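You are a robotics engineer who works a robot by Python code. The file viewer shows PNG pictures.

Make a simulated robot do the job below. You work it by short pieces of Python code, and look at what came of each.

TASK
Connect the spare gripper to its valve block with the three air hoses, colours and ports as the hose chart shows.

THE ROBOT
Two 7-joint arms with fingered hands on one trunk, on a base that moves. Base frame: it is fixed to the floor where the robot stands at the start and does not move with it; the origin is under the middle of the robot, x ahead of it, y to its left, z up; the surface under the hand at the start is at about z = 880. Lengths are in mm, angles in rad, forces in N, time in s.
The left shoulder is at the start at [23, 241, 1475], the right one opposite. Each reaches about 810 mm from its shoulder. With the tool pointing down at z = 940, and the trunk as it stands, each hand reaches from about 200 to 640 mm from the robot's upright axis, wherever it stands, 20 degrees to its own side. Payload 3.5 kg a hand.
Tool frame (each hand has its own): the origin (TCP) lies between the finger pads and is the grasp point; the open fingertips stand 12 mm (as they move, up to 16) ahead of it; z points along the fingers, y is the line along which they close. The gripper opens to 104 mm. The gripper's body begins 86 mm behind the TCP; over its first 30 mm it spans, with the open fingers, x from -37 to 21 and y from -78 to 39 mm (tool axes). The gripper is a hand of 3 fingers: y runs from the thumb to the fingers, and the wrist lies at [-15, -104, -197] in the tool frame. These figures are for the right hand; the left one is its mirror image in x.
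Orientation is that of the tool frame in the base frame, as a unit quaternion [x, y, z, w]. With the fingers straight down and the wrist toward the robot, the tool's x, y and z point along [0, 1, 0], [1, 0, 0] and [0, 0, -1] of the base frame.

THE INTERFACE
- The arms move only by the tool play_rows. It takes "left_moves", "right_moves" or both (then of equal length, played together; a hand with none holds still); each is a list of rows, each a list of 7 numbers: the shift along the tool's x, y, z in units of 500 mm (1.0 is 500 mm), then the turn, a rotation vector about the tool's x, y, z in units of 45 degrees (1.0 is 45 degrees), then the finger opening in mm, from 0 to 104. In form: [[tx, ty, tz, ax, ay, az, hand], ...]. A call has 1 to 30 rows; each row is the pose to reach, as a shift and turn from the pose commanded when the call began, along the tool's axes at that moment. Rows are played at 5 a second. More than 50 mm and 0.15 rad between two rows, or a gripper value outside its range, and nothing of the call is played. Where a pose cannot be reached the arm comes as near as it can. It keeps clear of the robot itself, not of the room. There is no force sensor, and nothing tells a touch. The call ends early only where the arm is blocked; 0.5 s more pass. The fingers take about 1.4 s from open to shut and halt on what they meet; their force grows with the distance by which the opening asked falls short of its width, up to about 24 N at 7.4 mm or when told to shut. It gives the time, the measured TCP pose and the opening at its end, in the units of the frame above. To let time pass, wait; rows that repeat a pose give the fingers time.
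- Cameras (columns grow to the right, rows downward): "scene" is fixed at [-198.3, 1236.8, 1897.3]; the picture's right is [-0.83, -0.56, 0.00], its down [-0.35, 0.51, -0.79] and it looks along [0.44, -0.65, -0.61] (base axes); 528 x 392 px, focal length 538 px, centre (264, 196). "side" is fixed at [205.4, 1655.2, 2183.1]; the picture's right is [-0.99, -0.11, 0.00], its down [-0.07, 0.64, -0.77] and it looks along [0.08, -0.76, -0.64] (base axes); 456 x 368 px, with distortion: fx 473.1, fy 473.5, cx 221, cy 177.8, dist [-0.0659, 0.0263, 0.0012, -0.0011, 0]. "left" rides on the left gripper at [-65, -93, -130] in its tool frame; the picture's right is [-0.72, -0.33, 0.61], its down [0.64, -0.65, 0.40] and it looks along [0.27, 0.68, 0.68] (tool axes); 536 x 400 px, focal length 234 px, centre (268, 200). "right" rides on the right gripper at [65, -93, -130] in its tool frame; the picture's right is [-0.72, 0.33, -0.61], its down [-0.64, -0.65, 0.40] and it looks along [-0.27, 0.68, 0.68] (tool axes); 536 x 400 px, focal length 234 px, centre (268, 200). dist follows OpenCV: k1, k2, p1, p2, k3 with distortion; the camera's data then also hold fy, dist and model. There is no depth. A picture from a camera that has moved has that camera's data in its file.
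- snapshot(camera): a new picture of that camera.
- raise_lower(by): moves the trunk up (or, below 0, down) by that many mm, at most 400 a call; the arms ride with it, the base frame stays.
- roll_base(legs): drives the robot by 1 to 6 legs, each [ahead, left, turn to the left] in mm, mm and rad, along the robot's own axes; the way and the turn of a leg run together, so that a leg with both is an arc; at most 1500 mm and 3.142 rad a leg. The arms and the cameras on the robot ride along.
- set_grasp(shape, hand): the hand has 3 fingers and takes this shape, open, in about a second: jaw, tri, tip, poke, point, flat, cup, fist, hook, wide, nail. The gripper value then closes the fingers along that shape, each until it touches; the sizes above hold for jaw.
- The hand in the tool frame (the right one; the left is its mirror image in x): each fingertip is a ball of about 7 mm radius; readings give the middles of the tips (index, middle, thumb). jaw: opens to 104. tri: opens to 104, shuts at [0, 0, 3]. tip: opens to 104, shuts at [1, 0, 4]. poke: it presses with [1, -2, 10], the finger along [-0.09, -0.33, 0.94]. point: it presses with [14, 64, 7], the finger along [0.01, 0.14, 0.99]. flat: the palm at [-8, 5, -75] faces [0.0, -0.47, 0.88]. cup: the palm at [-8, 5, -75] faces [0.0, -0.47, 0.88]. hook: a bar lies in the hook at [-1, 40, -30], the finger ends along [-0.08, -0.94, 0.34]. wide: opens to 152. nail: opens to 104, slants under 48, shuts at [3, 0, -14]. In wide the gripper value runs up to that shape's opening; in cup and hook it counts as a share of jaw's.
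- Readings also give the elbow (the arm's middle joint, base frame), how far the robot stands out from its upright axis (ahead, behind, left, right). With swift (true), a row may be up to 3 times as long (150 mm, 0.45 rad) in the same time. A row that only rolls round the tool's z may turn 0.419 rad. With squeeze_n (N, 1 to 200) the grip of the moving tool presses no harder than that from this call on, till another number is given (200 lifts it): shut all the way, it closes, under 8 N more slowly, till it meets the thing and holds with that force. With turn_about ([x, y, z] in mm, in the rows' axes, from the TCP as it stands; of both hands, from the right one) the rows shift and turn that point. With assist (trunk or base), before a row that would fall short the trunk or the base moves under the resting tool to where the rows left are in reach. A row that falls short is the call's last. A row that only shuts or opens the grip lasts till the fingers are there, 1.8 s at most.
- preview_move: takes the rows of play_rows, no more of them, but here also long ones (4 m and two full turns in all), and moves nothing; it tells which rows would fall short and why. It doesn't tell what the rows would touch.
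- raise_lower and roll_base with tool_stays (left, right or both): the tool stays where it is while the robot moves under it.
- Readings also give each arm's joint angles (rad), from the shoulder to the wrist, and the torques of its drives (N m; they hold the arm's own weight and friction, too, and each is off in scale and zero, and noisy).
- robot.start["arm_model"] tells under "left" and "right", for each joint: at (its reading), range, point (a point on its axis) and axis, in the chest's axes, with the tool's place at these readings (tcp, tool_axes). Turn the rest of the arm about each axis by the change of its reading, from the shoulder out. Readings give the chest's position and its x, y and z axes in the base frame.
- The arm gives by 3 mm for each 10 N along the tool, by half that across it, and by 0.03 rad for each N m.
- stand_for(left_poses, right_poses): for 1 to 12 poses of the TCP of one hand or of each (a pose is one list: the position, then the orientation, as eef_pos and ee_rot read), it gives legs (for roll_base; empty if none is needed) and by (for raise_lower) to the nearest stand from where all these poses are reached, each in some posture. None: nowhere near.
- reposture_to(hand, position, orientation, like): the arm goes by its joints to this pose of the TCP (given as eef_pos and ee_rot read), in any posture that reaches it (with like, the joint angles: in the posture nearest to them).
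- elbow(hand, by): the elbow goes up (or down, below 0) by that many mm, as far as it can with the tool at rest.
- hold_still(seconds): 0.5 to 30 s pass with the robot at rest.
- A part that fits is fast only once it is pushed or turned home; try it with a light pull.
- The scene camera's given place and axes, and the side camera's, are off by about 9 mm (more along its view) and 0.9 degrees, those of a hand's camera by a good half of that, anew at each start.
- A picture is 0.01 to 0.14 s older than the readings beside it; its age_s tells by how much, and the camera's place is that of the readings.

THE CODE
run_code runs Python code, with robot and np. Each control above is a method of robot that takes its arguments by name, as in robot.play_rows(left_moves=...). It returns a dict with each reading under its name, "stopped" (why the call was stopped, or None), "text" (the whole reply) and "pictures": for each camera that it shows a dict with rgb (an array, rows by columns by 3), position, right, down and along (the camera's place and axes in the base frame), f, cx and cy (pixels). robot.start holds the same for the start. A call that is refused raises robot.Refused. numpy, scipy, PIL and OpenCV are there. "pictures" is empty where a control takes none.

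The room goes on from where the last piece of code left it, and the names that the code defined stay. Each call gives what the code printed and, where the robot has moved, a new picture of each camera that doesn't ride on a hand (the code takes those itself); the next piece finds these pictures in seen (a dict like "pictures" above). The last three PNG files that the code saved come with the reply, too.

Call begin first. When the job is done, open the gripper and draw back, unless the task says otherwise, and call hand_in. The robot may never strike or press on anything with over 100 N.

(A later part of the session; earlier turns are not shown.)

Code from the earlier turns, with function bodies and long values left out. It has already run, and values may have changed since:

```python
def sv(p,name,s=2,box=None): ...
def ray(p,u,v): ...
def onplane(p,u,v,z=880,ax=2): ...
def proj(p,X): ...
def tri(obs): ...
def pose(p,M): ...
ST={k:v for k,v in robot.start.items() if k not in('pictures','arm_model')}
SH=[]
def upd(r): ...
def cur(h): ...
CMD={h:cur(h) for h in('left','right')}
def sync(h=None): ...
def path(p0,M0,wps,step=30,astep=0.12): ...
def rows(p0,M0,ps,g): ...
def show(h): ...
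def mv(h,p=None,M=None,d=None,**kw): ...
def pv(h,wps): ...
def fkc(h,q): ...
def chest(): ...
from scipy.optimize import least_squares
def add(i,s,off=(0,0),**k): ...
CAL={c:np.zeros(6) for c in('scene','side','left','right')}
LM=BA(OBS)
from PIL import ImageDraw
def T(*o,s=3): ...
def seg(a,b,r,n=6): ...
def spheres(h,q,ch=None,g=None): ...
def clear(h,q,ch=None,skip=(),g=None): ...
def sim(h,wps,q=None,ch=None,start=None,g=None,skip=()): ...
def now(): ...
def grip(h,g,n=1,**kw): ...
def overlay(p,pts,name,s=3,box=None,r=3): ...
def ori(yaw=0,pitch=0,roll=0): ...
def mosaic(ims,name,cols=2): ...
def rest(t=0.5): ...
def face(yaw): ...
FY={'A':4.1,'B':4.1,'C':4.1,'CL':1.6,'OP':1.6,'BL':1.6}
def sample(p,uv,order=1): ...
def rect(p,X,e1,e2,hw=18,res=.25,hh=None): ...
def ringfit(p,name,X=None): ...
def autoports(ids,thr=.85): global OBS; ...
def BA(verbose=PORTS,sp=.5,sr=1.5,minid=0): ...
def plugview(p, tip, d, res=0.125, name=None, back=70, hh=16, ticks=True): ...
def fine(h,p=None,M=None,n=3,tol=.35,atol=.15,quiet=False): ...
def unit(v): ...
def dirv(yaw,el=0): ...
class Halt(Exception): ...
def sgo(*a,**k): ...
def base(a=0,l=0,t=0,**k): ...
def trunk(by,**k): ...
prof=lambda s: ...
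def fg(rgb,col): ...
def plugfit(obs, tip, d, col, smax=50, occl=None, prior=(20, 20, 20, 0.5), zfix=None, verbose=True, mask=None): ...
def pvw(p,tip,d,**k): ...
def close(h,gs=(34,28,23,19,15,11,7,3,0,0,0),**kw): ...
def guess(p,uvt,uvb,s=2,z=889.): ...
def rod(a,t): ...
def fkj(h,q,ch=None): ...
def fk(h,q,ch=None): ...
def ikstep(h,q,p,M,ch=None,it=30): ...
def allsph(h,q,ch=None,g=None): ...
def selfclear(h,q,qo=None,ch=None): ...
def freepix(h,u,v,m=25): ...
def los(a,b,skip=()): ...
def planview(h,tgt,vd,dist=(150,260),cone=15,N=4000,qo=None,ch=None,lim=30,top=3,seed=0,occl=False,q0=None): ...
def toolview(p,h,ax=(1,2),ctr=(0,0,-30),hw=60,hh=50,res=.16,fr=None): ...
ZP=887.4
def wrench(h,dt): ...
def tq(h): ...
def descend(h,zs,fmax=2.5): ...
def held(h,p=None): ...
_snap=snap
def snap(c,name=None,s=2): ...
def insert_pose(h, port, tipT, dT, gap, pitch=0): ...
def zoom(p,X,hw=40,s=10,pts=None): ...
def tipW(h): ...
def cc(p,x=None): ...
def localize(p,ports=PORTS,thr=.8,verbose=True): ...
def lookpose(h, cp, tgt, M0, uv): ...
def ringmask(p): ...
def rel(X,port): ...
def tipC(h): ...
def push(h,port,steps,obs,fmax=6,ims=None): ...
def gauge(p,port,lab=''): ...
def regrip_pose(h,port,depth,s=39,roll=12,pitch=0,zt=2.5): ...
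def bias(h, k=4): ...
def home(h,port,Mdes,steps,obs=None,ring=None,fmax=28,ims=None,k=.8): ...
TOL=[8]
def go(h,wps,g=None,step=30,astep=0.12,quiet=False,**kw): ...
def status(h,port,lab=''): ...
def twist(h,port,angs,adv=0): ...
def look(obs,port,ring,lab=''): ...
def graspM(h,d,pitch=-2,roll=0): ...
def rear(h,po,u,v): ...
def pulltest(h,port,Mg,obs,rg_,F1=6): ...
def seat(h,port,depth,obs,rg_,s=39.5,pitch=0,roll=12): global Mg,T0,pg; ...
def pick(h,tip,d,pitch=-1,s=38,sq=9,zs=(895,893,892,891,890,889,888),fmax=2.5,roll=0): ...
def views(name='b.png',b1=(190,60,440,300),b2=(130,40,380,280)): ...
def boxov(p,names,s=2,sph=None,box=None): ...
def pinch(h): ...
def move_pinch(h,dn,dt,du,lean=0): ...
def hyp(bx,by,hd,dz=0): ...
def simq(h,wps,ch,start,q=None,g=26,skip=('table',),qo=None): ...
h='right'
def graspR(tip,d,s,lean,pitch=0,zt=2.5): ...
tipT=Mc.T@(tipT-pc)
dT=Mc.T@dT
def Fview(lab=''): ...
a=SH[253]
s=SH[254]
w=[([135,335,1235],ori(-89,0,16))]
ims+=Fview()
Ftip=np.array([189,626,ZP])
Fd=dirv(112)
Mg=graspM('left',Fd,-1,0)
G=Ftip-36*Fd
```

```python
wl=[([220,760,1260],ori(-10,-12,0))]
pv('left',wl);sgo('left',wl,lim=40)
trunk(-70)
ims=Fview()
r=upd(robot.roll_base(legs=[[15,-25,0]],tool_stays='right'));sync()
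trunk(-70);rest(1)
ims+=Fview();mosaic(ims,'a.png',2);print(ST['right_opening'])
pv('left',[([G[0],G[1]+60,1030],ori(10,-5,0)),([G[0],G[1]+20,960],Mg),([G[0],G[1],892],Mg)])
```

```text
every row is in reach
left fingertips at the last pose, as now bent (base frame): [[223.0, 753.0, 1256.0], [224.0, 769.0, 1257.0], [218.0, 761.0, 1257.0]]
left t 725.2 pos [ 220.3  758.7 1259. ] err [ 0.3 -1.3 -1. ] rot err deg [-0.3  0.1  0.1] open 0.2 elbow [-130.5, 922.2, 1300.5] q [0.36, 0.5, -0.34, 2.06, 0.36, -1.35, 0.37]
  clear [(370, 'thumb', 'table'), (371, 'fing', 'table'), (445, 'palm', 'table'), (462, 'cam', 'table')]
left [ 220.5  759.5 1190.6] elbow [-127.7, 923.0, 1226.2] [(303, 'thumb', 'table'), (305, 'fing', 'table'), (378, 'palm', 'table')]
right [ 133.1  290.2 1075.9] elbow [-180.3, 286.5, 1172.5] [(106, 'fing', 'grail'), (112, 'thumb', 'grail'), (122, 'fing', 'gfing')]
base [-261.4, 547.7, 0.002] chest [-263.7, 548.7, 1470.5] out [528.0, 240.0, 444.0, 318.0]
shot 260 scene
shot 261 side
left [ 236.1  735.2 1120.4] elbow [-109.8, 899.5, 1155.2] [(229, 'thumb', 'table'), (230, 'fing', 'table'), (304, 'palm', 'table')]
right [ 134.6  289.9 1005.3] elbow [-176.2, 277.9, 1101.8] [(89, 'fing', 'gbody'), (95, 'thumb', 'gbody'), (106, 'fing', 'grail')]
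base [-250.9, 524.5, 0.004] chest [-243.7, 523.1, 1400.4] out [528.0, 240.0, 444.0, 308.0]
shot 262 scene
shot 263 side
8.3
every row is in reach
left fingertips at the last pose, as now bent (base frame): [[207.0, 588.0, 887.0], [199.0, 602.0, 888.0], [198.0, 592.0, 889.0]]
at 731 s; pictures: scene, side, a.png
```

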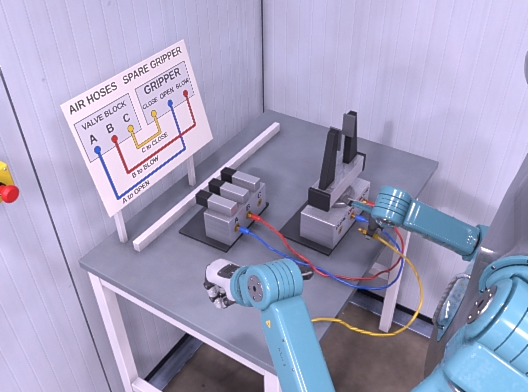

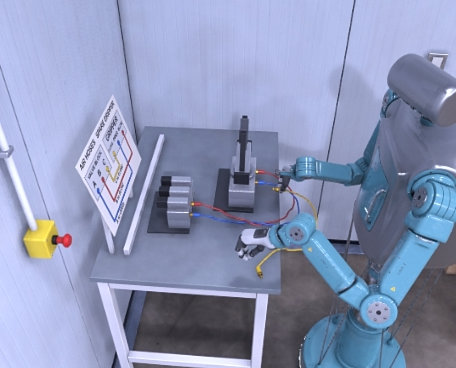

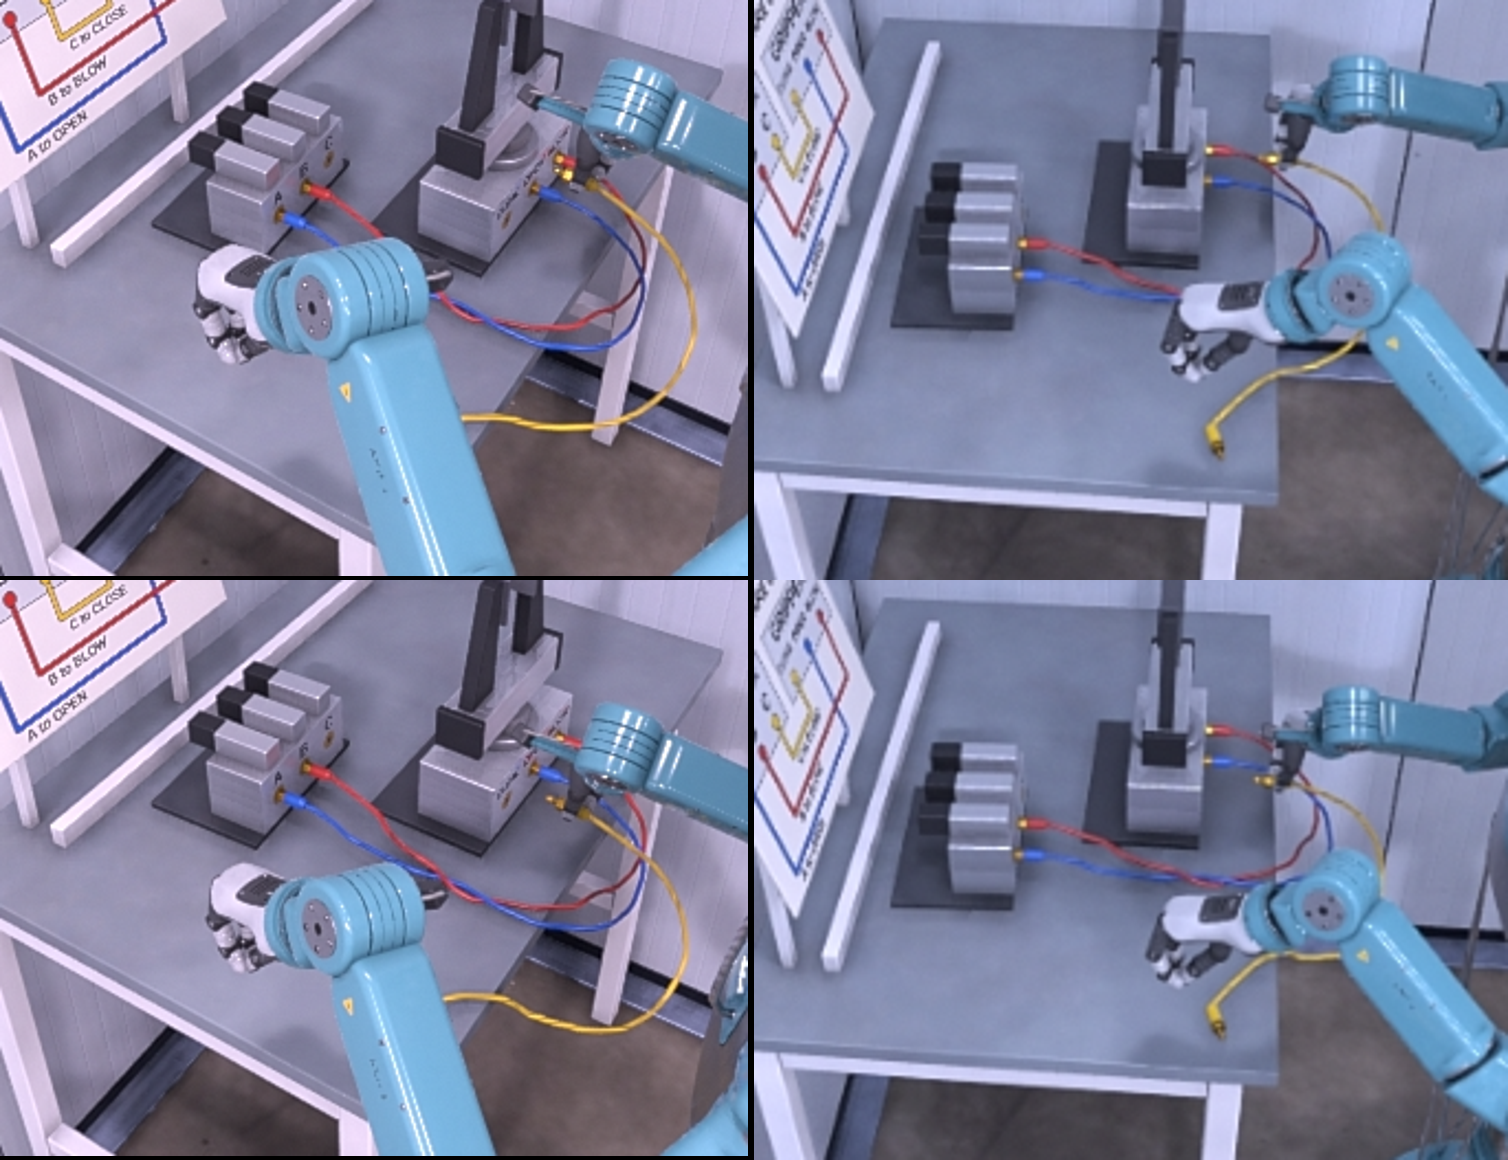

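```python
pr=snap('right');localize(pr,('CL','OP','BL'),thr=.6)
overlay(pr,{k:LM[k] for k in('CL','OP','BL')},'a.png',s=2);held(h,pr).save('b.png')
P_,M_=insert_pose(h,'CL',tipT,dT,-14,0);qf=sim(h,[(P_,M_)],skip=('gbody',))
tg=LM['CL']-[10,0,0]
for cp,M0,uv in[([195,480,1030],ori(-50,-31,4),(455,70)),([205,490,1010],ori(-45,-31,0),(470,70)),([190,480,1000],ori(-40,-20,0),(480,60)),([170,470,1010],ori(-40,-20,-10),(480,90))]:
    p_,Mo=lookpose('left',cp,tg,M0,uv);print(cp,p_)
    q=sim('left',[([260,600,1040],ori(-30,-20,0)),(p_,Mo)]);print(selfclear('left',q,qf),selfclear('left',q))
```

```text
shot 264 right
264 [('CL', np.float64(0.91))] fix [ 0.1  0.2  0.  -0.4  0.2 -0.2] res [0.  0.1]
8.3 [[6.3, 10.3, 2.9], [-12.8, 10.8, 4.2], [-1.2, -13.2, 2.9]]
sim right ikerr 0.0 q [0.27, 0.08, -0.31, 1.47, -0.55, -1.62, 1.9] elbow [-122.   268.4 1114. ] [(33, 'cam', 'grail'), (33, 'fing', 'grail'), (33, 'fing', 'table'), (36, 'thumb', 'table'), (41, 'palm', 'grail')]
[195, 480, 1030] [334.7 408.6 958.1]
sim left ikerr 0.094 q [0.84, -0.26, -0.77, 0.38, 1.7, -0.36, -1.5] elbow [  -2.2  667.2 1218. ] [(58, 'thumb', 'table'), (65, 'fing', 'table'), (85, 'fing', 'gbody'), (91, 'fing', 'grail'), (99, 'thumb', 'gbody')]
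(50, 18) (100, 18)
[205, 490, 1010] [341.6 411.2 940. ]
sim left ikerr 0.239 q [0.78, -0.33, -0.42, 0.33, 1.65, -0.48, -1.71] elbow [ -12.3  655.3 1212.6] [(55, 'thumb', 'table'), (62, 'fing', 'gbody'), (62, 'fing', 'table'), (70, 'fing', 'grail'), (75, 'thumb', 'gbody')]
(34, 7) (98, 7)
[190, 480, 1000] [328.2 416.7 918.3]
sim left ikerr 0.21 q [0.77, -0.35, -0.38, 0.26, 1.73, -0.38, -1.72] elbow [ -14.8  650.3 1212.9] [(32, 'thumb', 'table'), (38, 'fing', 'table'), (68, 'fing', 'gbody'), (79, 'fing', 'grail'), (80, 'thumb', 'gbody')]
(48, 3) (101, 3)
[170, 470, 1010] [309.2 416.3 923.4]
sim left ikerr 0.013 q [0.96, -0.31, -2.38, 0.15, 1.2, 0.32, 0.94] elbow [  -9.9  655.3 1215.4] [(28, 'thumb', 'table'), (33, 'fing', 'table'), (97, 'palm', 'table'), (100, 'wrist', 'table'), (105, 'fing', 'gbody')]
(90, 8) (112, 8)
at 731 s; pictures: a.png, b.png
```

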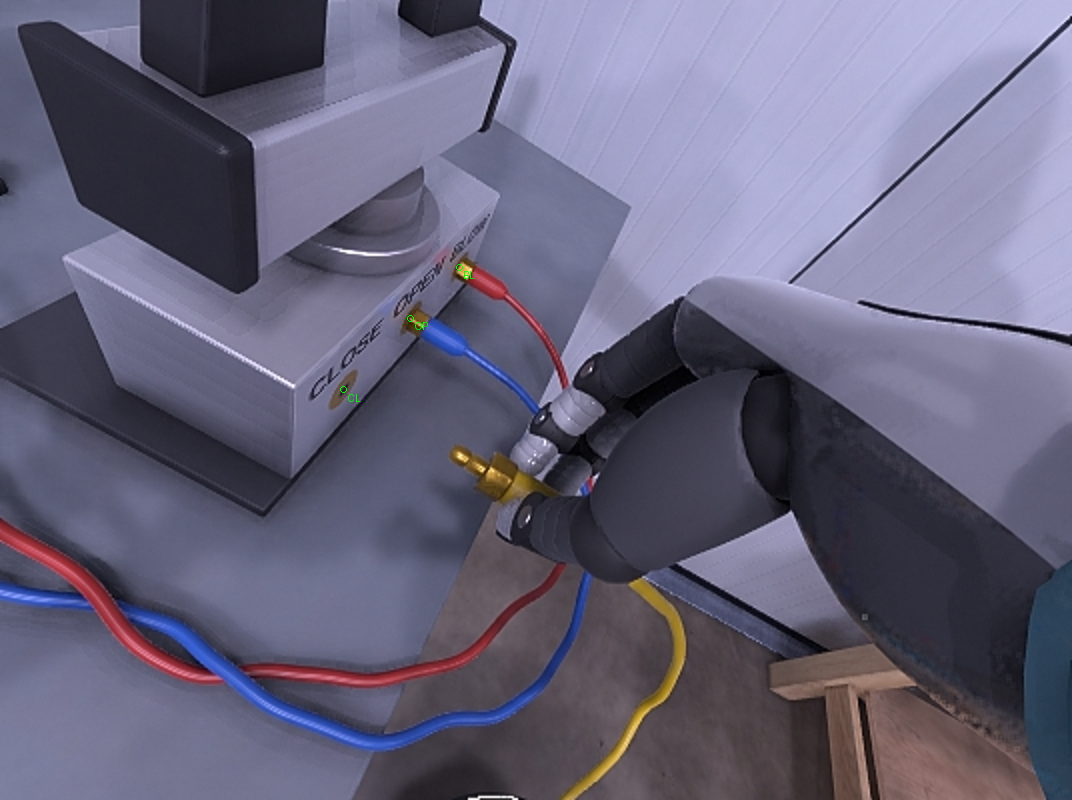

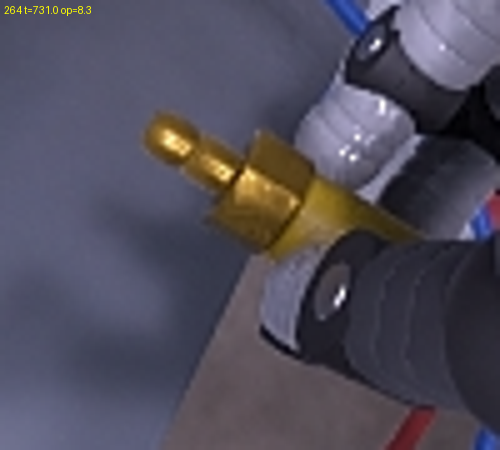

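```python
ch,st=hyp(-251,524,0,-55)
qf=simq(h,[(P_,M_)],ch,st['right'])[0];print(qf.round(2))
cands=planview('left',tg,[-0.2,1,0.3],dist=(200,330),cone=16,N=4000,qo=qf,ch=ch,top=8,occl=True)
```

```text
[ 0.3  0.1 -0.3  1.6 -0.6 -1.8  1.8]
0 candidates
at 731 s; pictures: none, as the robot has not moved
```

```python
for bx,by,hd,dz in[(-240,500,0,-55),(-230,520,-15,-55),(-240,540,-25,-55)]:
    ch,st=hyp(bx,by,hd,dz)
    r=simq(h,[(P_,M_)],ch,st['right']);qf=r[0];print((bx,by,hd,dz),qf.round(2),r[1:])
    for cp,M0,uv in[([195,480,1030],ori(-50,-31,4),(455,70)),([190,500,1020],ori(-40,-25,-10),(480,90))]:
        p_,Mo=lookpose('left',cp,tg,M0,uv)
        r=simq('left',[([260,600,1040],ori(-30,-20,0)),(p_,Mo)],ch,st['left'],qo=qf,g=0);print('   ',cp,p_,r[0].round(2),r[1:])
```

```text
(-240, 500, 0, -55) [ 0.3  0.  -0.3  1.7 -0.6 -1.8  1.8] (np.float64(0.0), [(3, 'fing', 'gbody'), (9, 'thumb', 'gbody'), (33, 'cam', 'grail')], (6, np.float64(0.2)), (252, 21), array([-111.,  254., 1059.]))
    [195, 480, 1030] [334.7 408.6 958.1] [ 0.8  0.  -0.9  0.9  1.1 -0.4 -0.6] (np.float64(0.001), [(99, 'fing', 'gbody'), (104, 'fing', 'grail'), (113, 'thumb', 'gbody')], (2, np.float64(0.41)), (71, 54), array([   9.,  719., 1140.]))
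    [190, 500, 1020] [323.6 431.9 934.6] [ 0.7  0.  -0.8  0.9  1.2 -0.4 -0.6] (np.float64(0.001), [(120, 'fing', 'vbody'), (122, 'fing', 'gbody'), (131, 'fing', 'valves')], (2, np.float64(0.44)), (109, 52), array([  -7.,  731., 1122.]))
(-230, 520, -15, -55) [ 0.4 -0.1 -0.5  1.4 -0.6 -1.7  1.8] (np.float64(0.0), [(3, 'fing', 'gbody'), (9, 'thumb', 'gbody'), (33, 'cam', 'grail')], (6, np.float64(0.31)), (174, 0), array([-123.,  281., 1077.]))
    [195, 480, 1030] [334.7 408.6 958.1] [ 0.6  0.3 -0.7  1.4  0.6 -0.5 -0.1] (np.float64(0.0), [(98, 'fing', 'gbody'), (104, 'fing', 'grail'), (113, 'thumb', 'gbody')], (2, np.float64(0.68)), (71, 86), array([  41.,  761., 1104.]))
    [190, 500, 1020] [323.6 431.9 934.6] [ 0.5  0.3 -0.7  1.3  0.8 -0.4 -0.1] (np.float64(0.0), [(120, 'fing', 'vbody'), (122, 'fing', 'gbody'), (131, 'fing', 'valves')], (2, np.float64(0.71)), (109, 87), array([  22.,  778., 1092.]))
(-240, 540, -25, -55) [ 0.6 -0.2 -0.6  1.2 -0.6 -1.6  1.8] (np.float64(0.0), [(3, 'fing', 'gbody'), (9, 'thumb', 'gbody'), (33, 'cam', 'grail')], (2, np.float64(0.2)), (127, -6), array([-130.,  306., 1106.]))
    [195, 480, 1030] [334.7 408.6 958.1] [ 0.5  0.4 -0.6  1.5  0.5 -0.5  0. ] (np.float64(0.0), [(98, 'fing', 'gbody'), (104, 'fing', 'grail'), (113, 'thumb', 'gbody')], (2, np.float64(0.8)), (71, 105), array([  58.,  776., 1098.]))
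    [190, 500, 1020] [323.6 431.9 934.6] [ 0.4  0.4 -0.5  1.5  0.6 -0.4  0.1] (np.float64(0.0), [(120, 'fing', 'vbody'), (122, 'fing', 'gbody'), (131, 'fing', 'valves')], (2, np.float64(0.82)), (109, 105), array([  37.,  794., 1087.]))
at 731 s; pictures: none, as the robot has not moved
```

```python
r=upd(robot.roll_base(legs=[[12,-15,np.radians(-8)]],tool_stays='right'));sync()
r=upd(robot.raise_lower(by=-55,tool_stays='right'));sync();now()
p_,Mo=lookpose('left',[190,490,1030],tg,ori(-42,-27,-6),(470,85))
wl=[([280,590,1030],ori(-30,-20,0)),(p_,Mo)]
q=sim('left',wl);print(selfclear('left',q));pv('left',wl)
sgo('left',wl,lim=30);rest()
pl=snap('left');localize(pl,('CL','OP','BL'),thr=.6)
overlay(pl,{k:LM[k] for k in('CL','OP','BL')},'a.png',s=2)
```

```text
left [ 270.9  649.3 1085.8] elbow [-50.7, 859.7, 1117.5] [(189, 'thumb', 'table'), (192, 'fing', 'table'), (265, 'palm', 'table')]
right [ 135.1  291.  1005.3] elbow [-164.8, 285.6, 1076.4] [(89, 'fing', 'gbody'), (94, 'thumb', 'gbody'), (105, 'fing', 'grail')]
base [-239.9, 507.2, -0.135] chest [-229.1, 505.8, 1368.0] out [528.0, 240.0, 445.0, 299.0]
sim left ikerr 0.001 q [0.65, 0.18, -0.83, 1.1, 0.92, -0.4, -0.3] elbow [  14.5  748.8 1133. ] [(47, 'thumb', 'table'), (53, 'fing', 'table'), (114, 'fing', 'gbody'), (119, 'palm', 'table'), (121, 'fing', 'vbody')]
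(116, 71)
every row is in reach
left fingertips at the last pose, as now bent (base frame): [[324.0, 416.0, 944.0], [334.0, 428.0, 942.0], [325.0, 425.0, 942.0]]
left t 738.3 pos [325.2 424.4 945.9] err [-0.1  0.4  0.3] rot err deg [-0.  -0.1 -0.1] open 0.2 elbow [13.0, 748.9, 1132.8] q [0.65, 0.18, -0.83, 1.1, 0.92, -0.4, -0.3]
  clear [(47, 'thumb', 'table'), (53, 'fing', 'table'), (114, 'fing', 'gbody'), (119, 'palm', 'table')]
shot 265 left
265 [('CL', np.float64(0.9))] fix [ 0.3 -0.4 -0.5  1.   1.2 -0.3] res [ 0.1 -0.1]
at 739 s; pictures: scene, side, a.png
```

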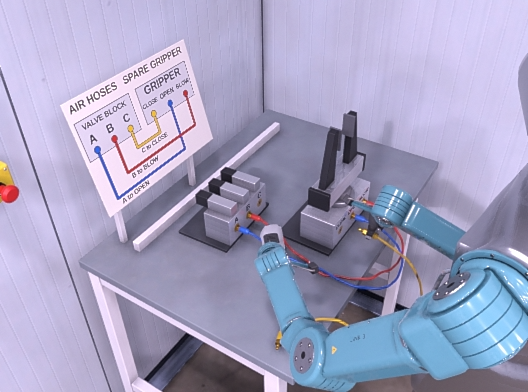

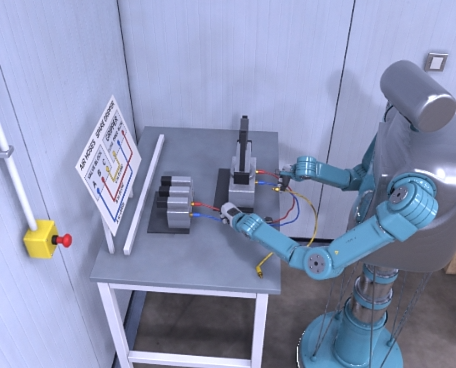

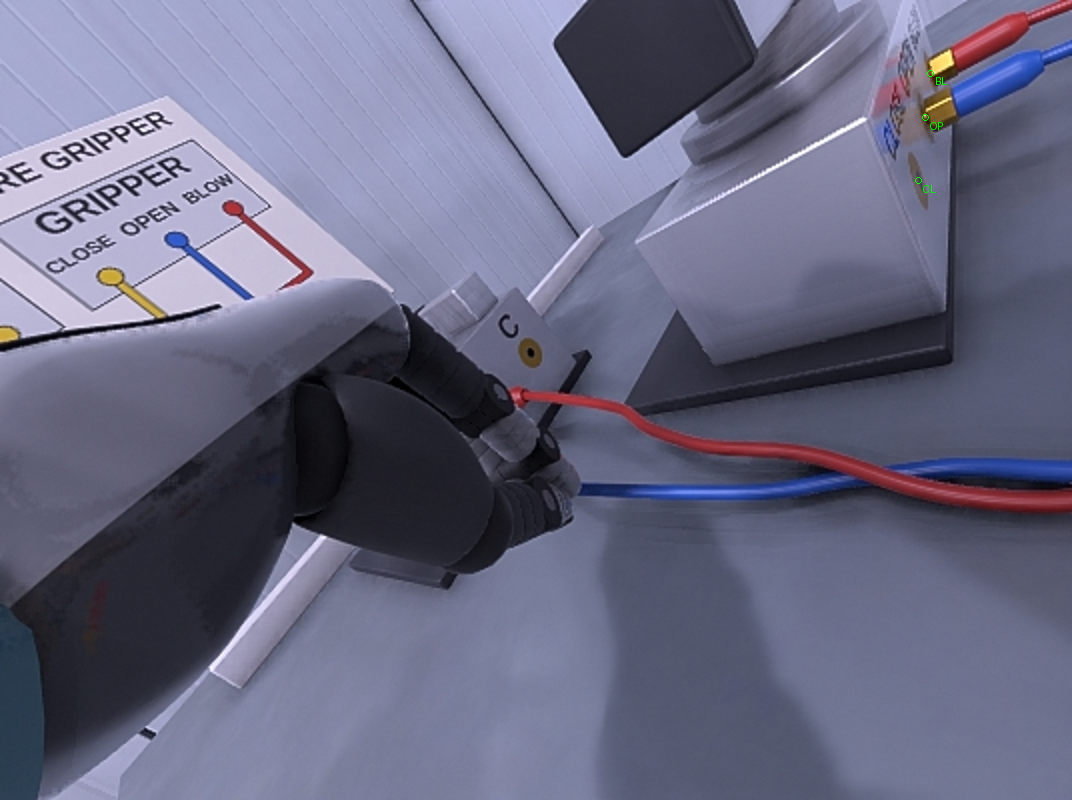

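```python
h='right';PORT='CL'
P1,M1=insert_pose(h,'CL',tipT,dT,55,0);P2,M2=insert_pose(h,'CL',tipT,dT,25,0)
sgo(h,[(P1+[0,5,25],M1),(P1,M1)],step=8,lim=20,n=10)
rest();prA=snap('right');localize(prA,('CL',),thr=.6)
sgo(h,[(P2,M2)],step=8,lim=15);bias(h);rest()
def meas(rr=('CL',),rl=('CL','C'),occl=24):
    global pl,pr
    pl=snap('left');pr=snap('right');localize(pl,rl,thr=.6);localize(pr,rr,thr=.6)
    t0,d0=tipC(h)
    tw,dw=plugfit([(pl,None),(pr,None)],t0,d0,'yellow',occl=occl,smax=40,mask={pl['id']:ringmask(pl),pr['id']:ringmask(pr)})
    print('rel',rel(tw,PORT),'cmd pred',rel(t0,PORT),'op',ST[h+'_opening'])
    mosaic([zoom(pl,tw,hw=36,s=9),zoom(pr,tw,hw=36,s=9),pvw(pl,tw,dw),pvw(pr,tw,dw)],'a.png',2)
    return tw,dw
tw,dw=meas()
```

```text
right t 742.2 pos [145.6 245.1 931.2] err [-1.1  0.7  0.2] rot err deg [ 0.  -0.   0.1] open 8.3 elbow [-183.5, 250.8, 1067.6] q [0.15, 0.06, -0.47, 1.78, -0.6, -1.78, 1.83]
  clear [(33, 'fing', 'table'), (36, 'thumb', 'table'), (73, 'fing', 'gbody'), (76, 'cam', 'grail')]
shot 266 right
266 [('CL', np.float64(0.95))] fix [-0.8  0.2 -0.4 -0.2 -1.4 -0.2] res [-0.1  0. ]
right t 744.0 pos [175.6 246.4 930.4] err [-1.1  1.3 -0.6] rot err deg [ 0.  -0.   0.1] open 8.3 elbow [-155.6, 257.6, 1072.5] q [0.23, 0.02, -0.46, 1.66, -0.59, -1.75, 1.83]
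  clear [(33, 'fing', 'table'), (36, 'thumb', 'table'), (43, 'fing', 'gbody'), (49, 'thumb', 'gbody')]
bias [-0.6  0.4  0.2] [0.3 0.3 0.2]
shot 267 left
shot 268 right
267 [('CL', np.float64(0.86)), ('C', np.float64(0.99))] fix [ 0.1 -0.3 -1.1  1.4 -0.2  0.3] res [ 0.3 -0.  -0.3 -0. ]
268 [('CL', np.float64(0.82))] fix [ 0.1 -0.5  0.   0.8  0.1  0.2] res [ 0.  -0.1]
tip [208.55, 247.4, 925.01] dir [0.999, 0.023, 0.03] yaw 1.3 el 1.7 rms 0.078
rel [-25.6  -1.9  -4.8] cmd pred [-25.6   0.4   0.2] op 8.3
at 747 s; pictures: scene, side, a.png
```

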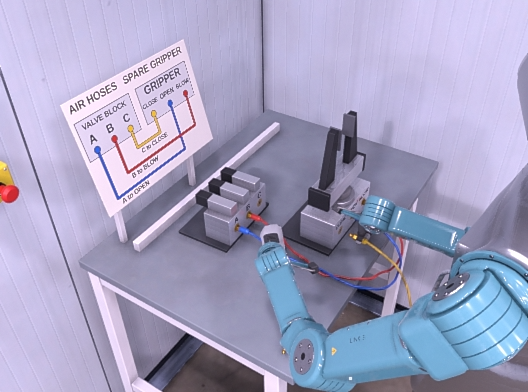

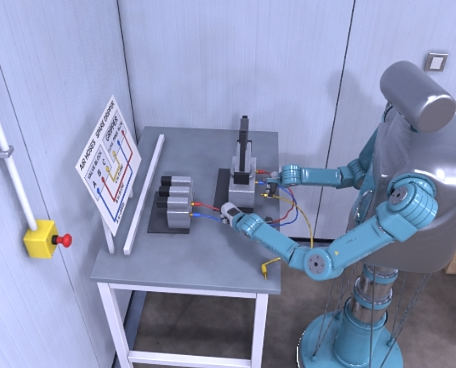

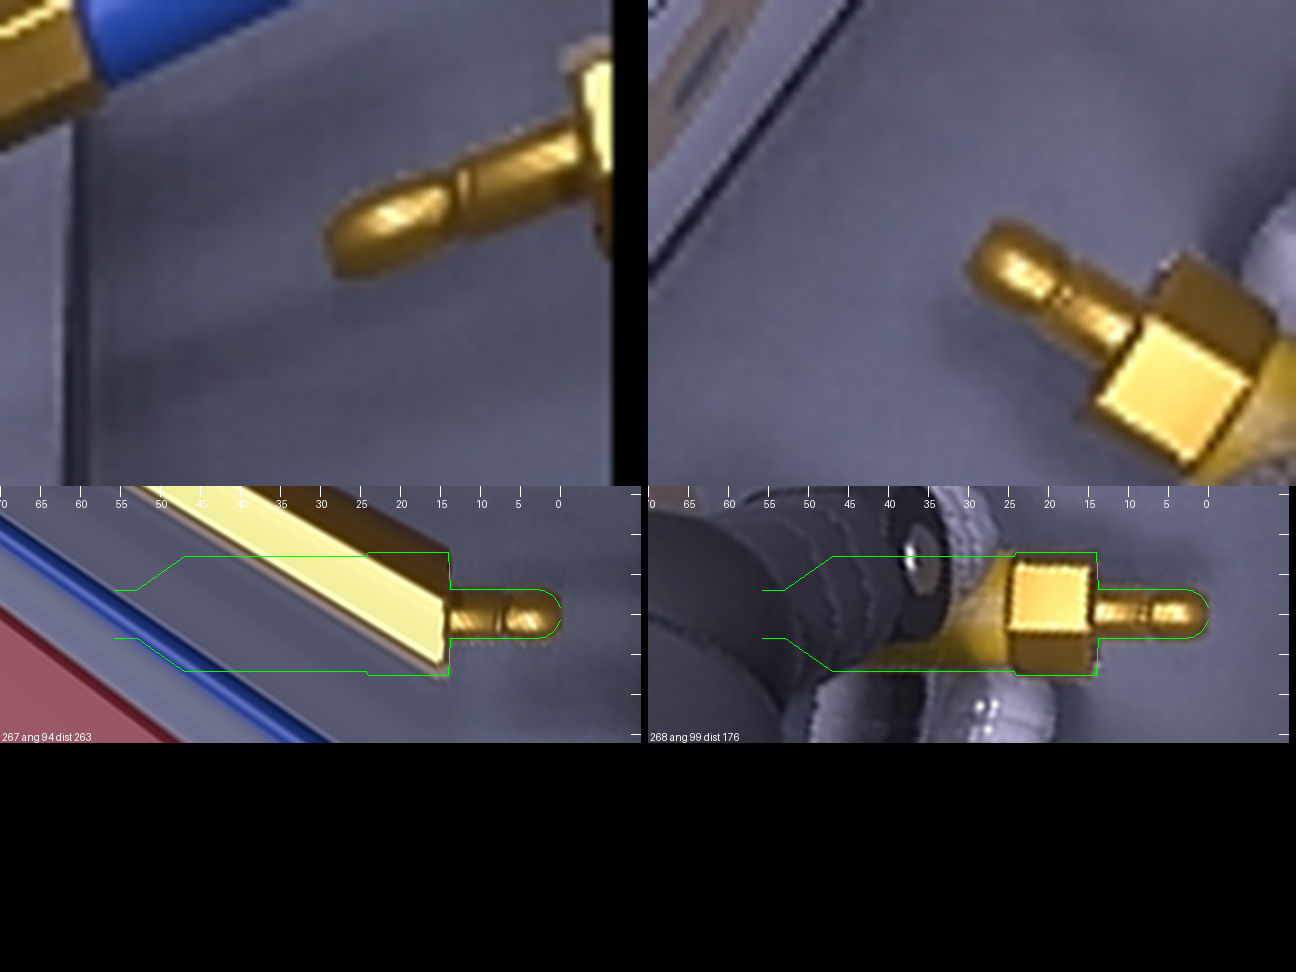

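```python
pc,Mc=CMD[h];tipT=Mc.T@(tw-pc);dT=unit(.5*Mc.T@dw+.5*dT);print(tipT,dT.round(3).tolist(),tipT-32*dT)
p_,Mo=lookpose('left',[192,488,1015],tg,CMD['left'][1],(440,80));print(p_)
sgo('left',[(p_,Mo)],lim=20,step=10)
P2,M2=insert_pose(h,'CL',tipT,dT,10,0)
mv(h,P2,M2,step=5);rest()
tw,dw=meas()
pc,Mc=CMD[h];print(Mc.T@(tw-pc),(Mc.T@dw).round(3).tolist());held(h,pr).save('b.png')
```

```text
[29.6 -1.4 14.7] [0.967, -0.006, 0.256] [-1.3 -1.2  6.5]
[320.9 413.7 927.6]
left t 747.7 pos [321.5 413.4 927.3] err [ 0.6 -0.3 -0.3] rot err deg [-0.1 -0.1 -0.2] open 0.2 elbow [24.9, 739.2, 1139.0] q [0.71, 0.15, -0.91, 0.96, 1.23, -0.36, -0.56]
  clear [(29, 'thumb', 'table'), (34, 'fing', 'table'), (101, 'palm', 'table'), (103, 'fing', 'gbody')]
right t 749.0 pos [192.5 246.5 936.6] err [ 0.8 -1.2  0.2] rot err deg [ 0.3 -0.2  0.2] open 8.3 elbow [-138.9, 264.6, 1080.4] q [0.29, 0.0, -0.44, 1.6, -0.59, -1.76, 1.81]
shot 269 left
shot 270 right
269 [('C', np.float64(0.96))] fix [-0.3 -0.3 -0.1  0.9 -1.1 -0. ] res [-0.1 -0.1]
no ring
tip [225.84, 247.45, 929.45] dir [0.999, 0.024, 0.029] yaw 1.4 el 1.6 rms 0.110
rel [-8.3 -2.2 -0.4] cmd pred [-10.  -0.   0.] op 8.3
[31.2  0.8 15.5] [0.973, -0.008, 0.229]
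8.3 [[6.3, 10.3, 2.9], [-12.8, 10.8, 4.2], [-1.2, -13.2, 2.9]]
at 750 s; pictures: scene, side, a.png, b.png
```

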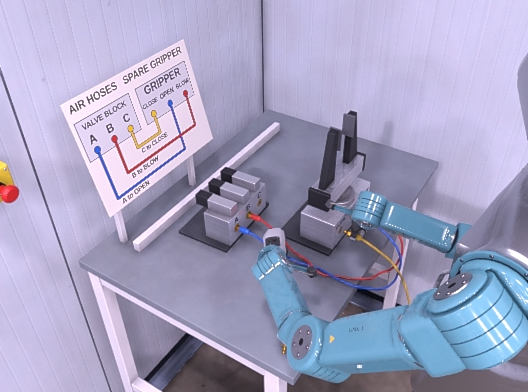

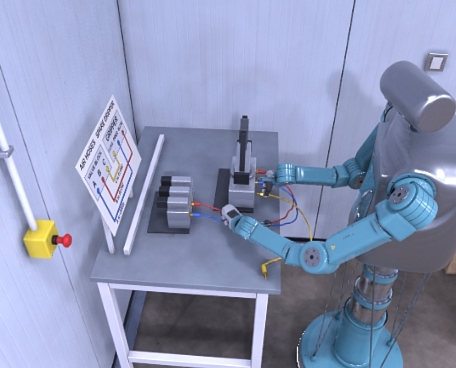

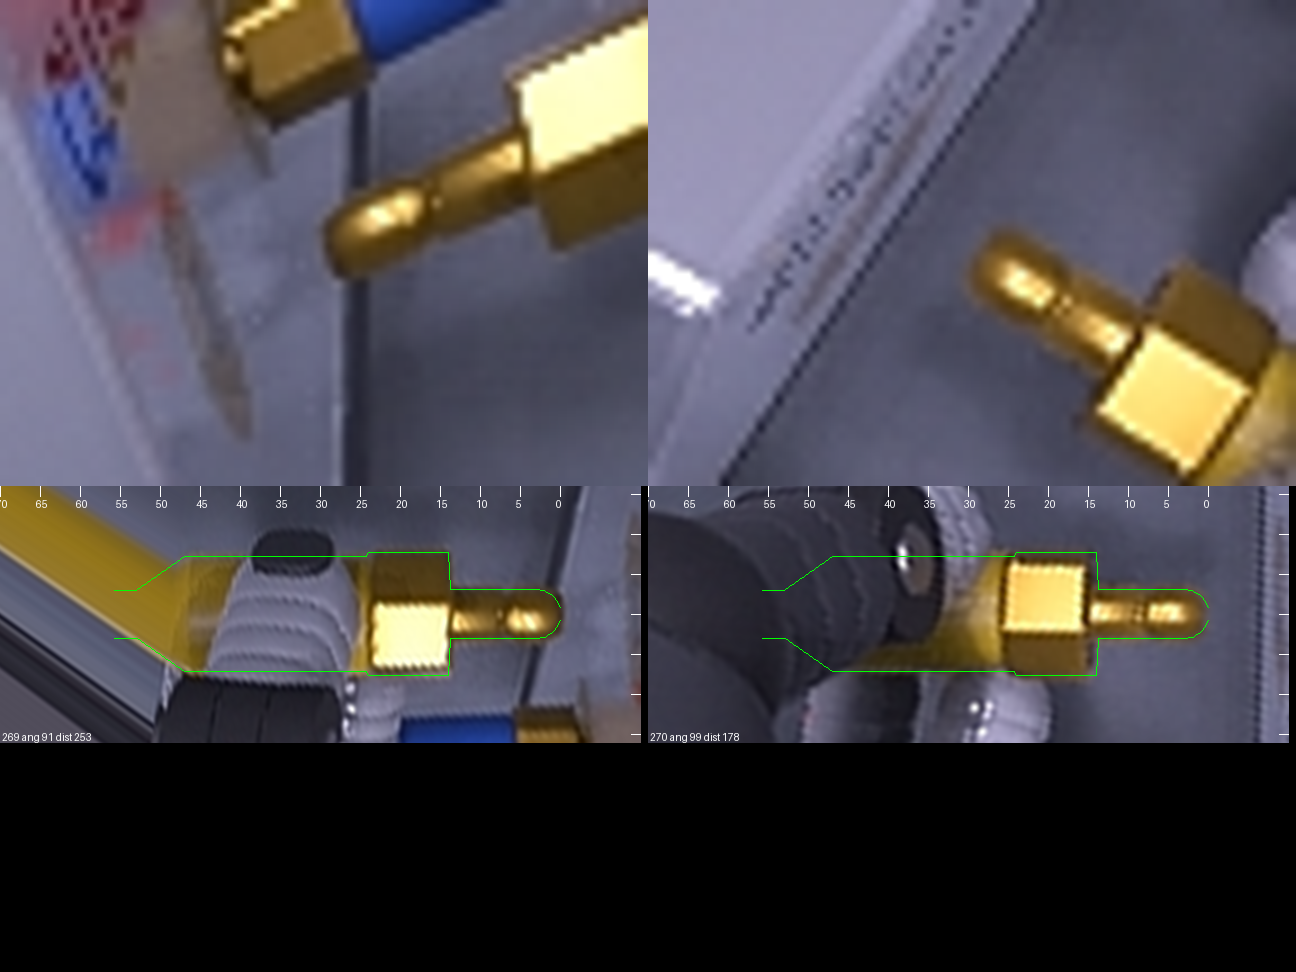

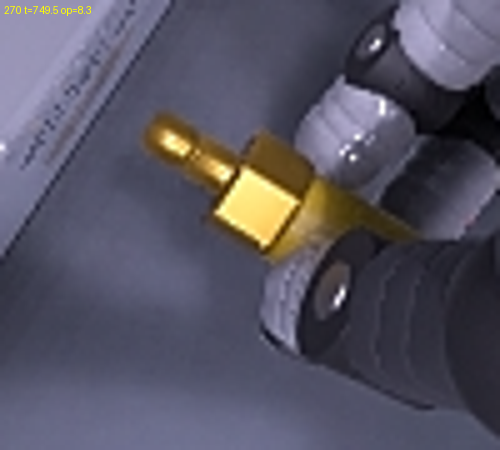

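```python
def ringov(p,port,tw=None,dw=None,hw=30,s=13):
    n,t,up=face(FY[port]);c=cc(p);u,v=proj(c,LM[port]-4*n);b=(int(u-hw),int(v-hw),int(u+hw),int(v+hw))
    im=overlay(p,[],None,s=s,box=b);dr=ImageDraw.Draw(im);P=lambda X:tuple((proj(c,X)-b[:2])*s)
    for a in np.linspace(0,6.283,24,endpoint=False):
        x,y=P(LM[port]+12*(np.cos(a)*t+np.sin(a)*up));dr.ellipse([x-1.5,y-1.5,x+1.5,y+1.5],fill='lime')
    dr.line([P(LM[port]),P(LM[port]-30*n)],fill='lime')
    if tw is not None:dr.line([P(tw-20*dw),P(tw+dw*((LM[port]-tw)@n))],fill='red')
    return im
mosaic([ringov(pl,'CL',tw,dw),ringov(pr,'CL',tw,dw)],'a.png',2)
```

```text
at 750 s; pictures: a.png
```

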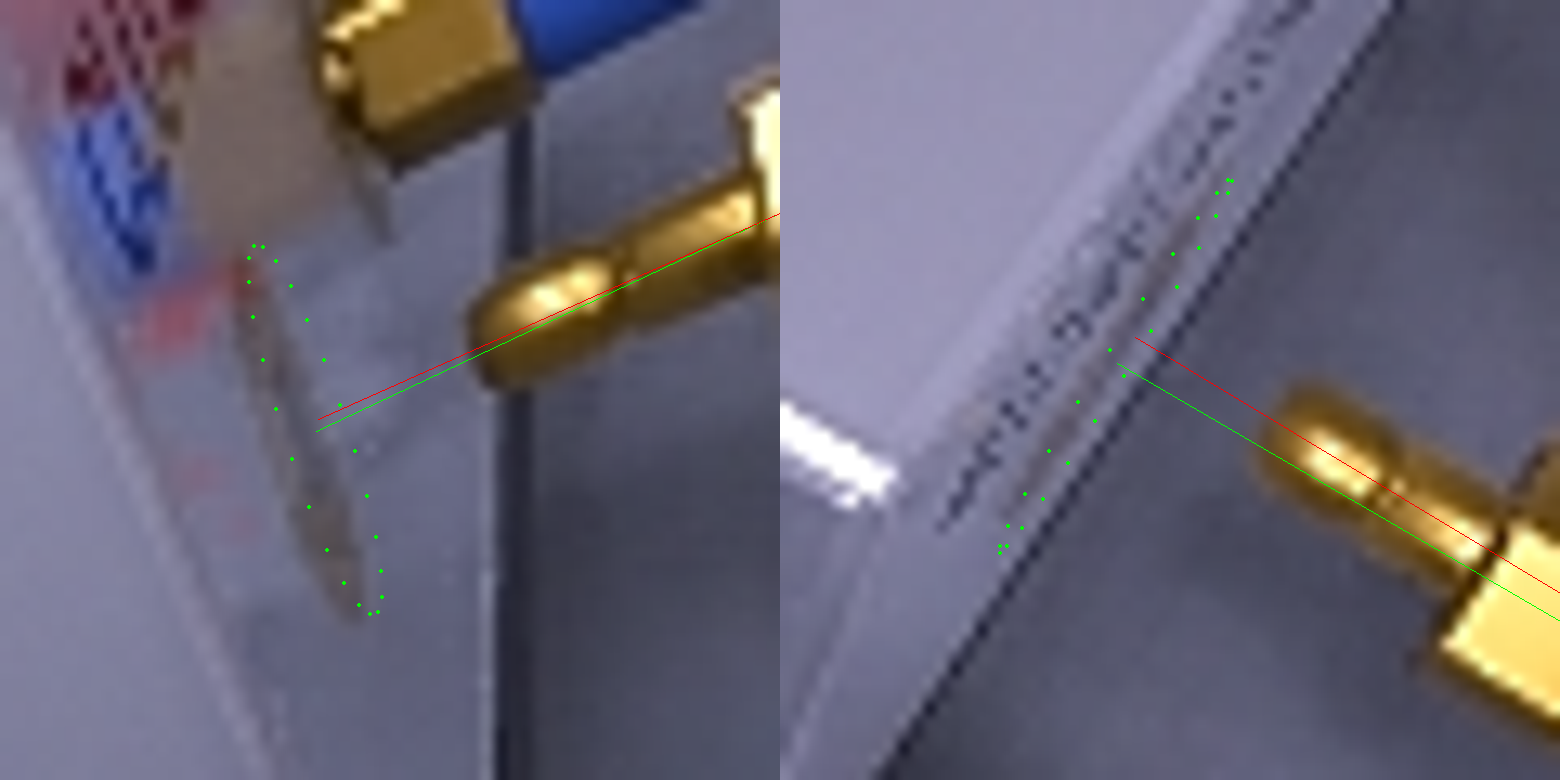

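```python
n_,t_,u_=face(FY['CL'])
mv(h,d=6.5*n_+1.2*t_-.4*u_,step=4);rest()
pc,Mc=CMD[h];tipT=Mc.T@(LM['CL']-3.3*n_-pc)
tw,dw=meas(rr=(),rl=('C',))
mosaic([ringov(pl,'CL',tw,dw),ringov(pr,'CL',tw,dw)],'a.png',2)
```

```text
right t 750.4 pos [196.9 249.  936.1] err [-1.3 -0.   0.1] rot err deg [ 0.3 -0.2  0.2] open 8.3 elbow [-133.0, 266.8, 1082.5] q [0.31, -0.01, -0.44, 1.57, -0.59, -1.75, 1.81]
shot 271 left
shot 272 right
271 [('C', np.float64(0.96))] fix [-0.3 -0.2 -0.1  0.8 -1.  -0. ] res [-0.1 -0.1]
no ring
tip [230.89, 249.42, 928.83] dir [1.0, 0.012, 0.02] yaw 0.7 el 1.1 rms 0.151
rel [-3.2 -0.3 -1. ] cmd pred [-3.3 -0.   0. ] op 8.3
at 751 s; pictures: scene, side, a.png
```

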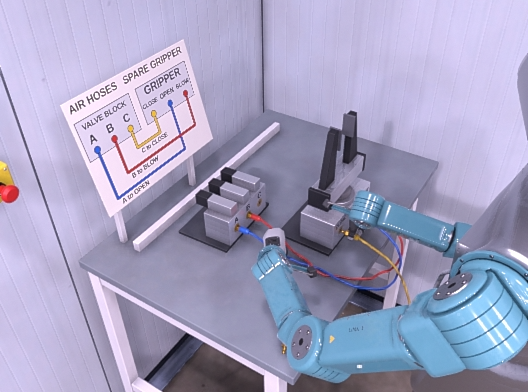

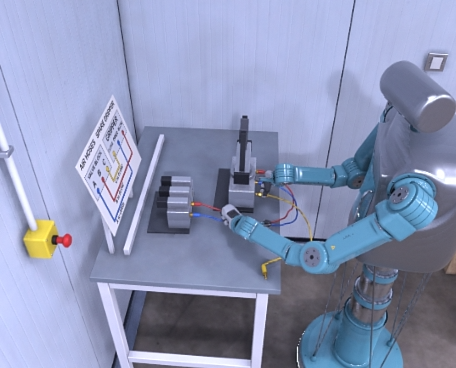

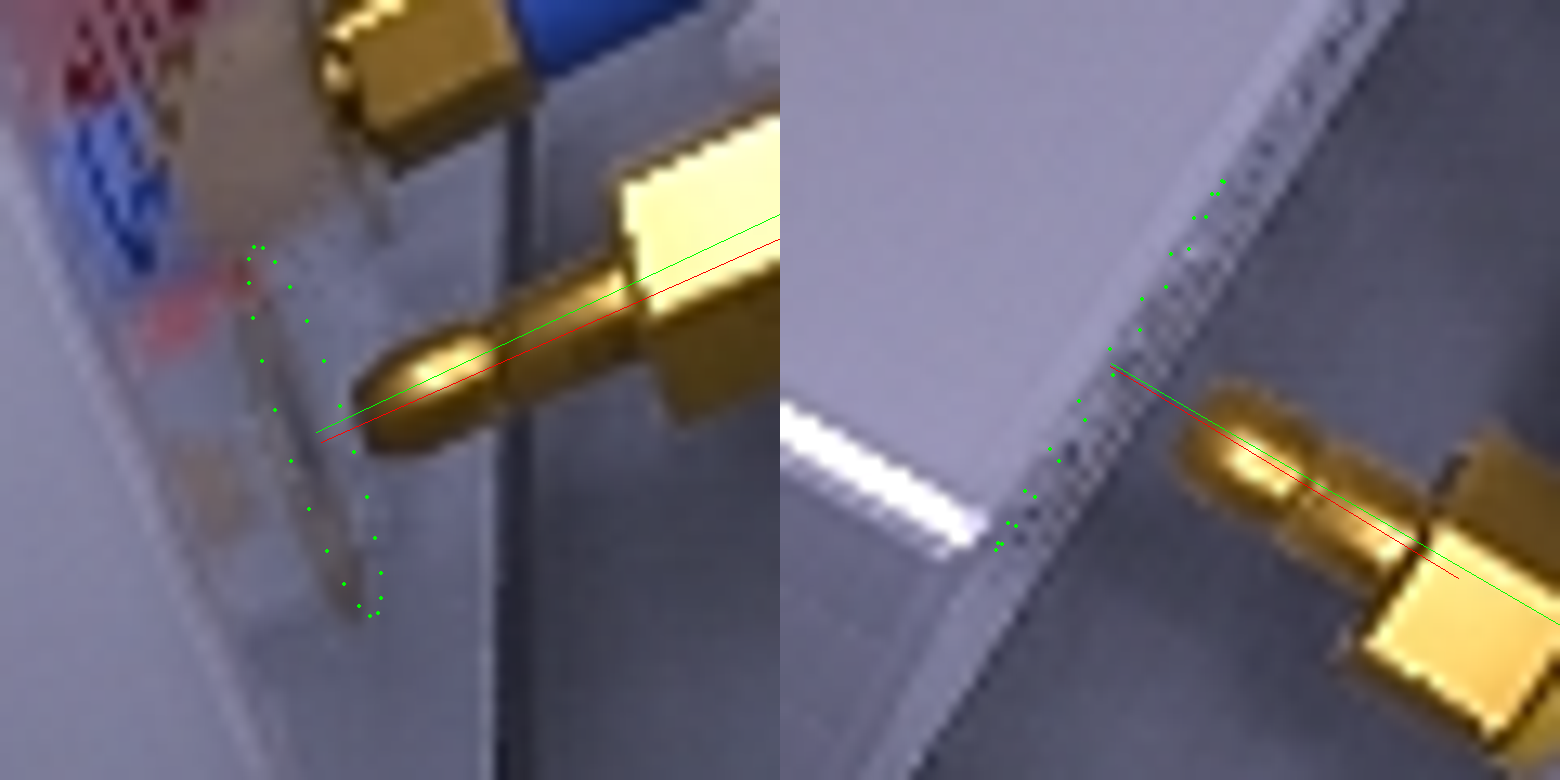

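```python
c=cc(pl);u,v=proj(c,LM['CL']-4*n_);uvR=np.array([int(u-30),int(v-30)])+np.array([299,438])/13
def manfix(p,uv,port='CL'):
    p.pop('fix',None)
    f=lambda x:np.r_[(proj(cc(p,CAL[p['cam']]+x),LM[port])-uv)/.1,x/([1.]*3+[3.]*3)]
    p['fix']=least_squares(f,np.zeros(6)).x
def lookL(lab=''):
    rest();p=_snap('left');manfix(p,uvR);ims.append(gauge(p,'CL',lab));return p
mv(h,d=.3*u_,quiet=True);rest()
ims=[];T0=tq(h);TOL[0]=30
push(h,'CL',[2,2,2,2],None,fmax=6);lookL('a')
push(h,'CL',[1.5,1.5,1.5,1.5,1.5],None,fmax=7);lookL('b')
mosaic(ims+[held(h)],'a.png',2)
```

```text
cmd tip [-1.3 -0.   0.3] meas [-1.7 -1.1 -0.6] F [-1.9  0.3  0.8] op 8.3
cmd tip [ 0.7 -0.   0.3] meas [-0.2 -0.1 -0.6] F [-0.3  0.1 -0. ] op 8.3
cmd tip [ 2.7 -0.   0.3] meas [ 2.1 -2.6 -0.2] F [-3.3 -0.7  1.7] op 8.2
cmd tip [ 4.7 -0.   0.3] meas [ 4.  -0.4 -0.7] F [-4.7 -0.7  1.1] op 8.3
shot 273 left
cmd tip [ 6.2 -0.   0.3] meas [ 3.9 -1.1 -0.2] F [-7.  -0.9  2.2] op 8.8
shot 274 left
shot 275 right
8.8 [[5.3, 10.7, 4.7], [-11.1, 9.9, 3.1], [-1.2, -13.2, 2.9]]
at 755 s; pictures: scene, side, a.png
```

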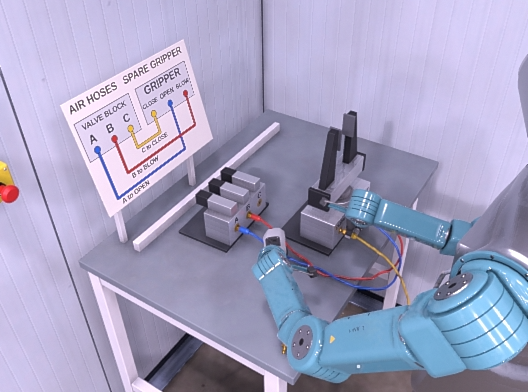

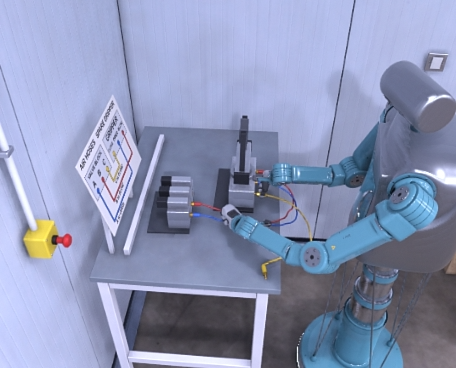

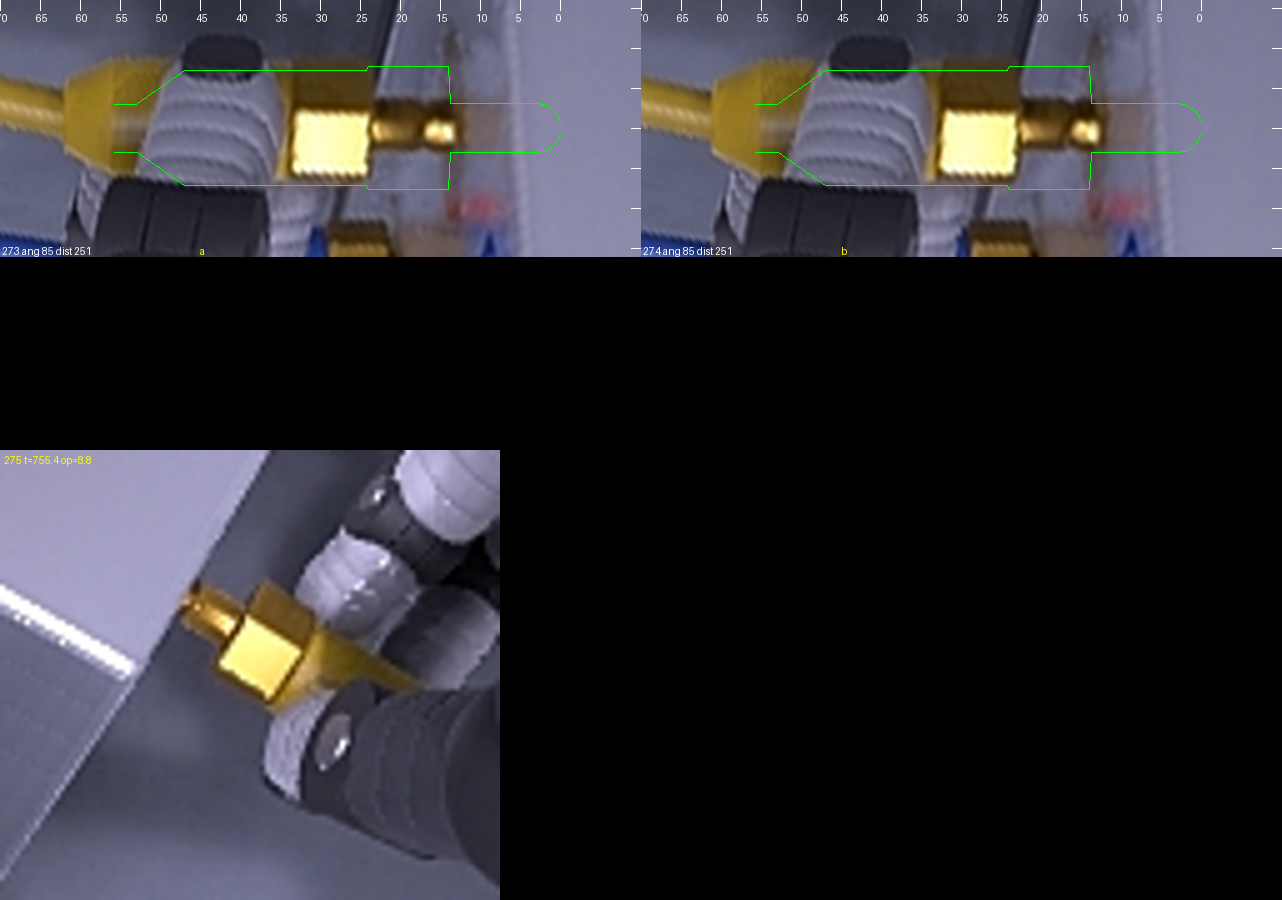

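```python
ims=[]
mv(h,d=.7*u_,quiet=True)
for k in range(3):
    twist(h,'CL',[5,-5,0],adv=2);F=status(h,'CL');lookL('%.1f'%F)
    if F<-10:break
mosaic(ims+[held(h).resize((285,256))],'a.png',2)
```

```text
cmd [-24.4  -0.    7.2] meas [-25.1  -0.7   7.1] F [-1.6 -1.2 -1.2] op 9.3 thumb [-0.1, -13.0, 1.6]
shot 276 left
 cmd [-22.4  -0.    7.2] meas [-24.6  -0.5   7. ] F [-6.  -0.5  1.6] op 9.2 thumb [-0.4, -11.6, 2.6]
shot 277 left
 cmd [-20.4  -0.    7.2] meas [-23.4  -1.3   6.8] F [-8.2 -1.5  1.3] op 9.1 thumb [-1.4, -13.0, 2.0]
shot 278 left
shot 279 right
9.1 [[6.1, 9.9, 3.6], [-12.1, 11.2, 4.5], [-1.4, -13.0, 2.0]]
at 763 s; pictures: scene, side, a.png
```

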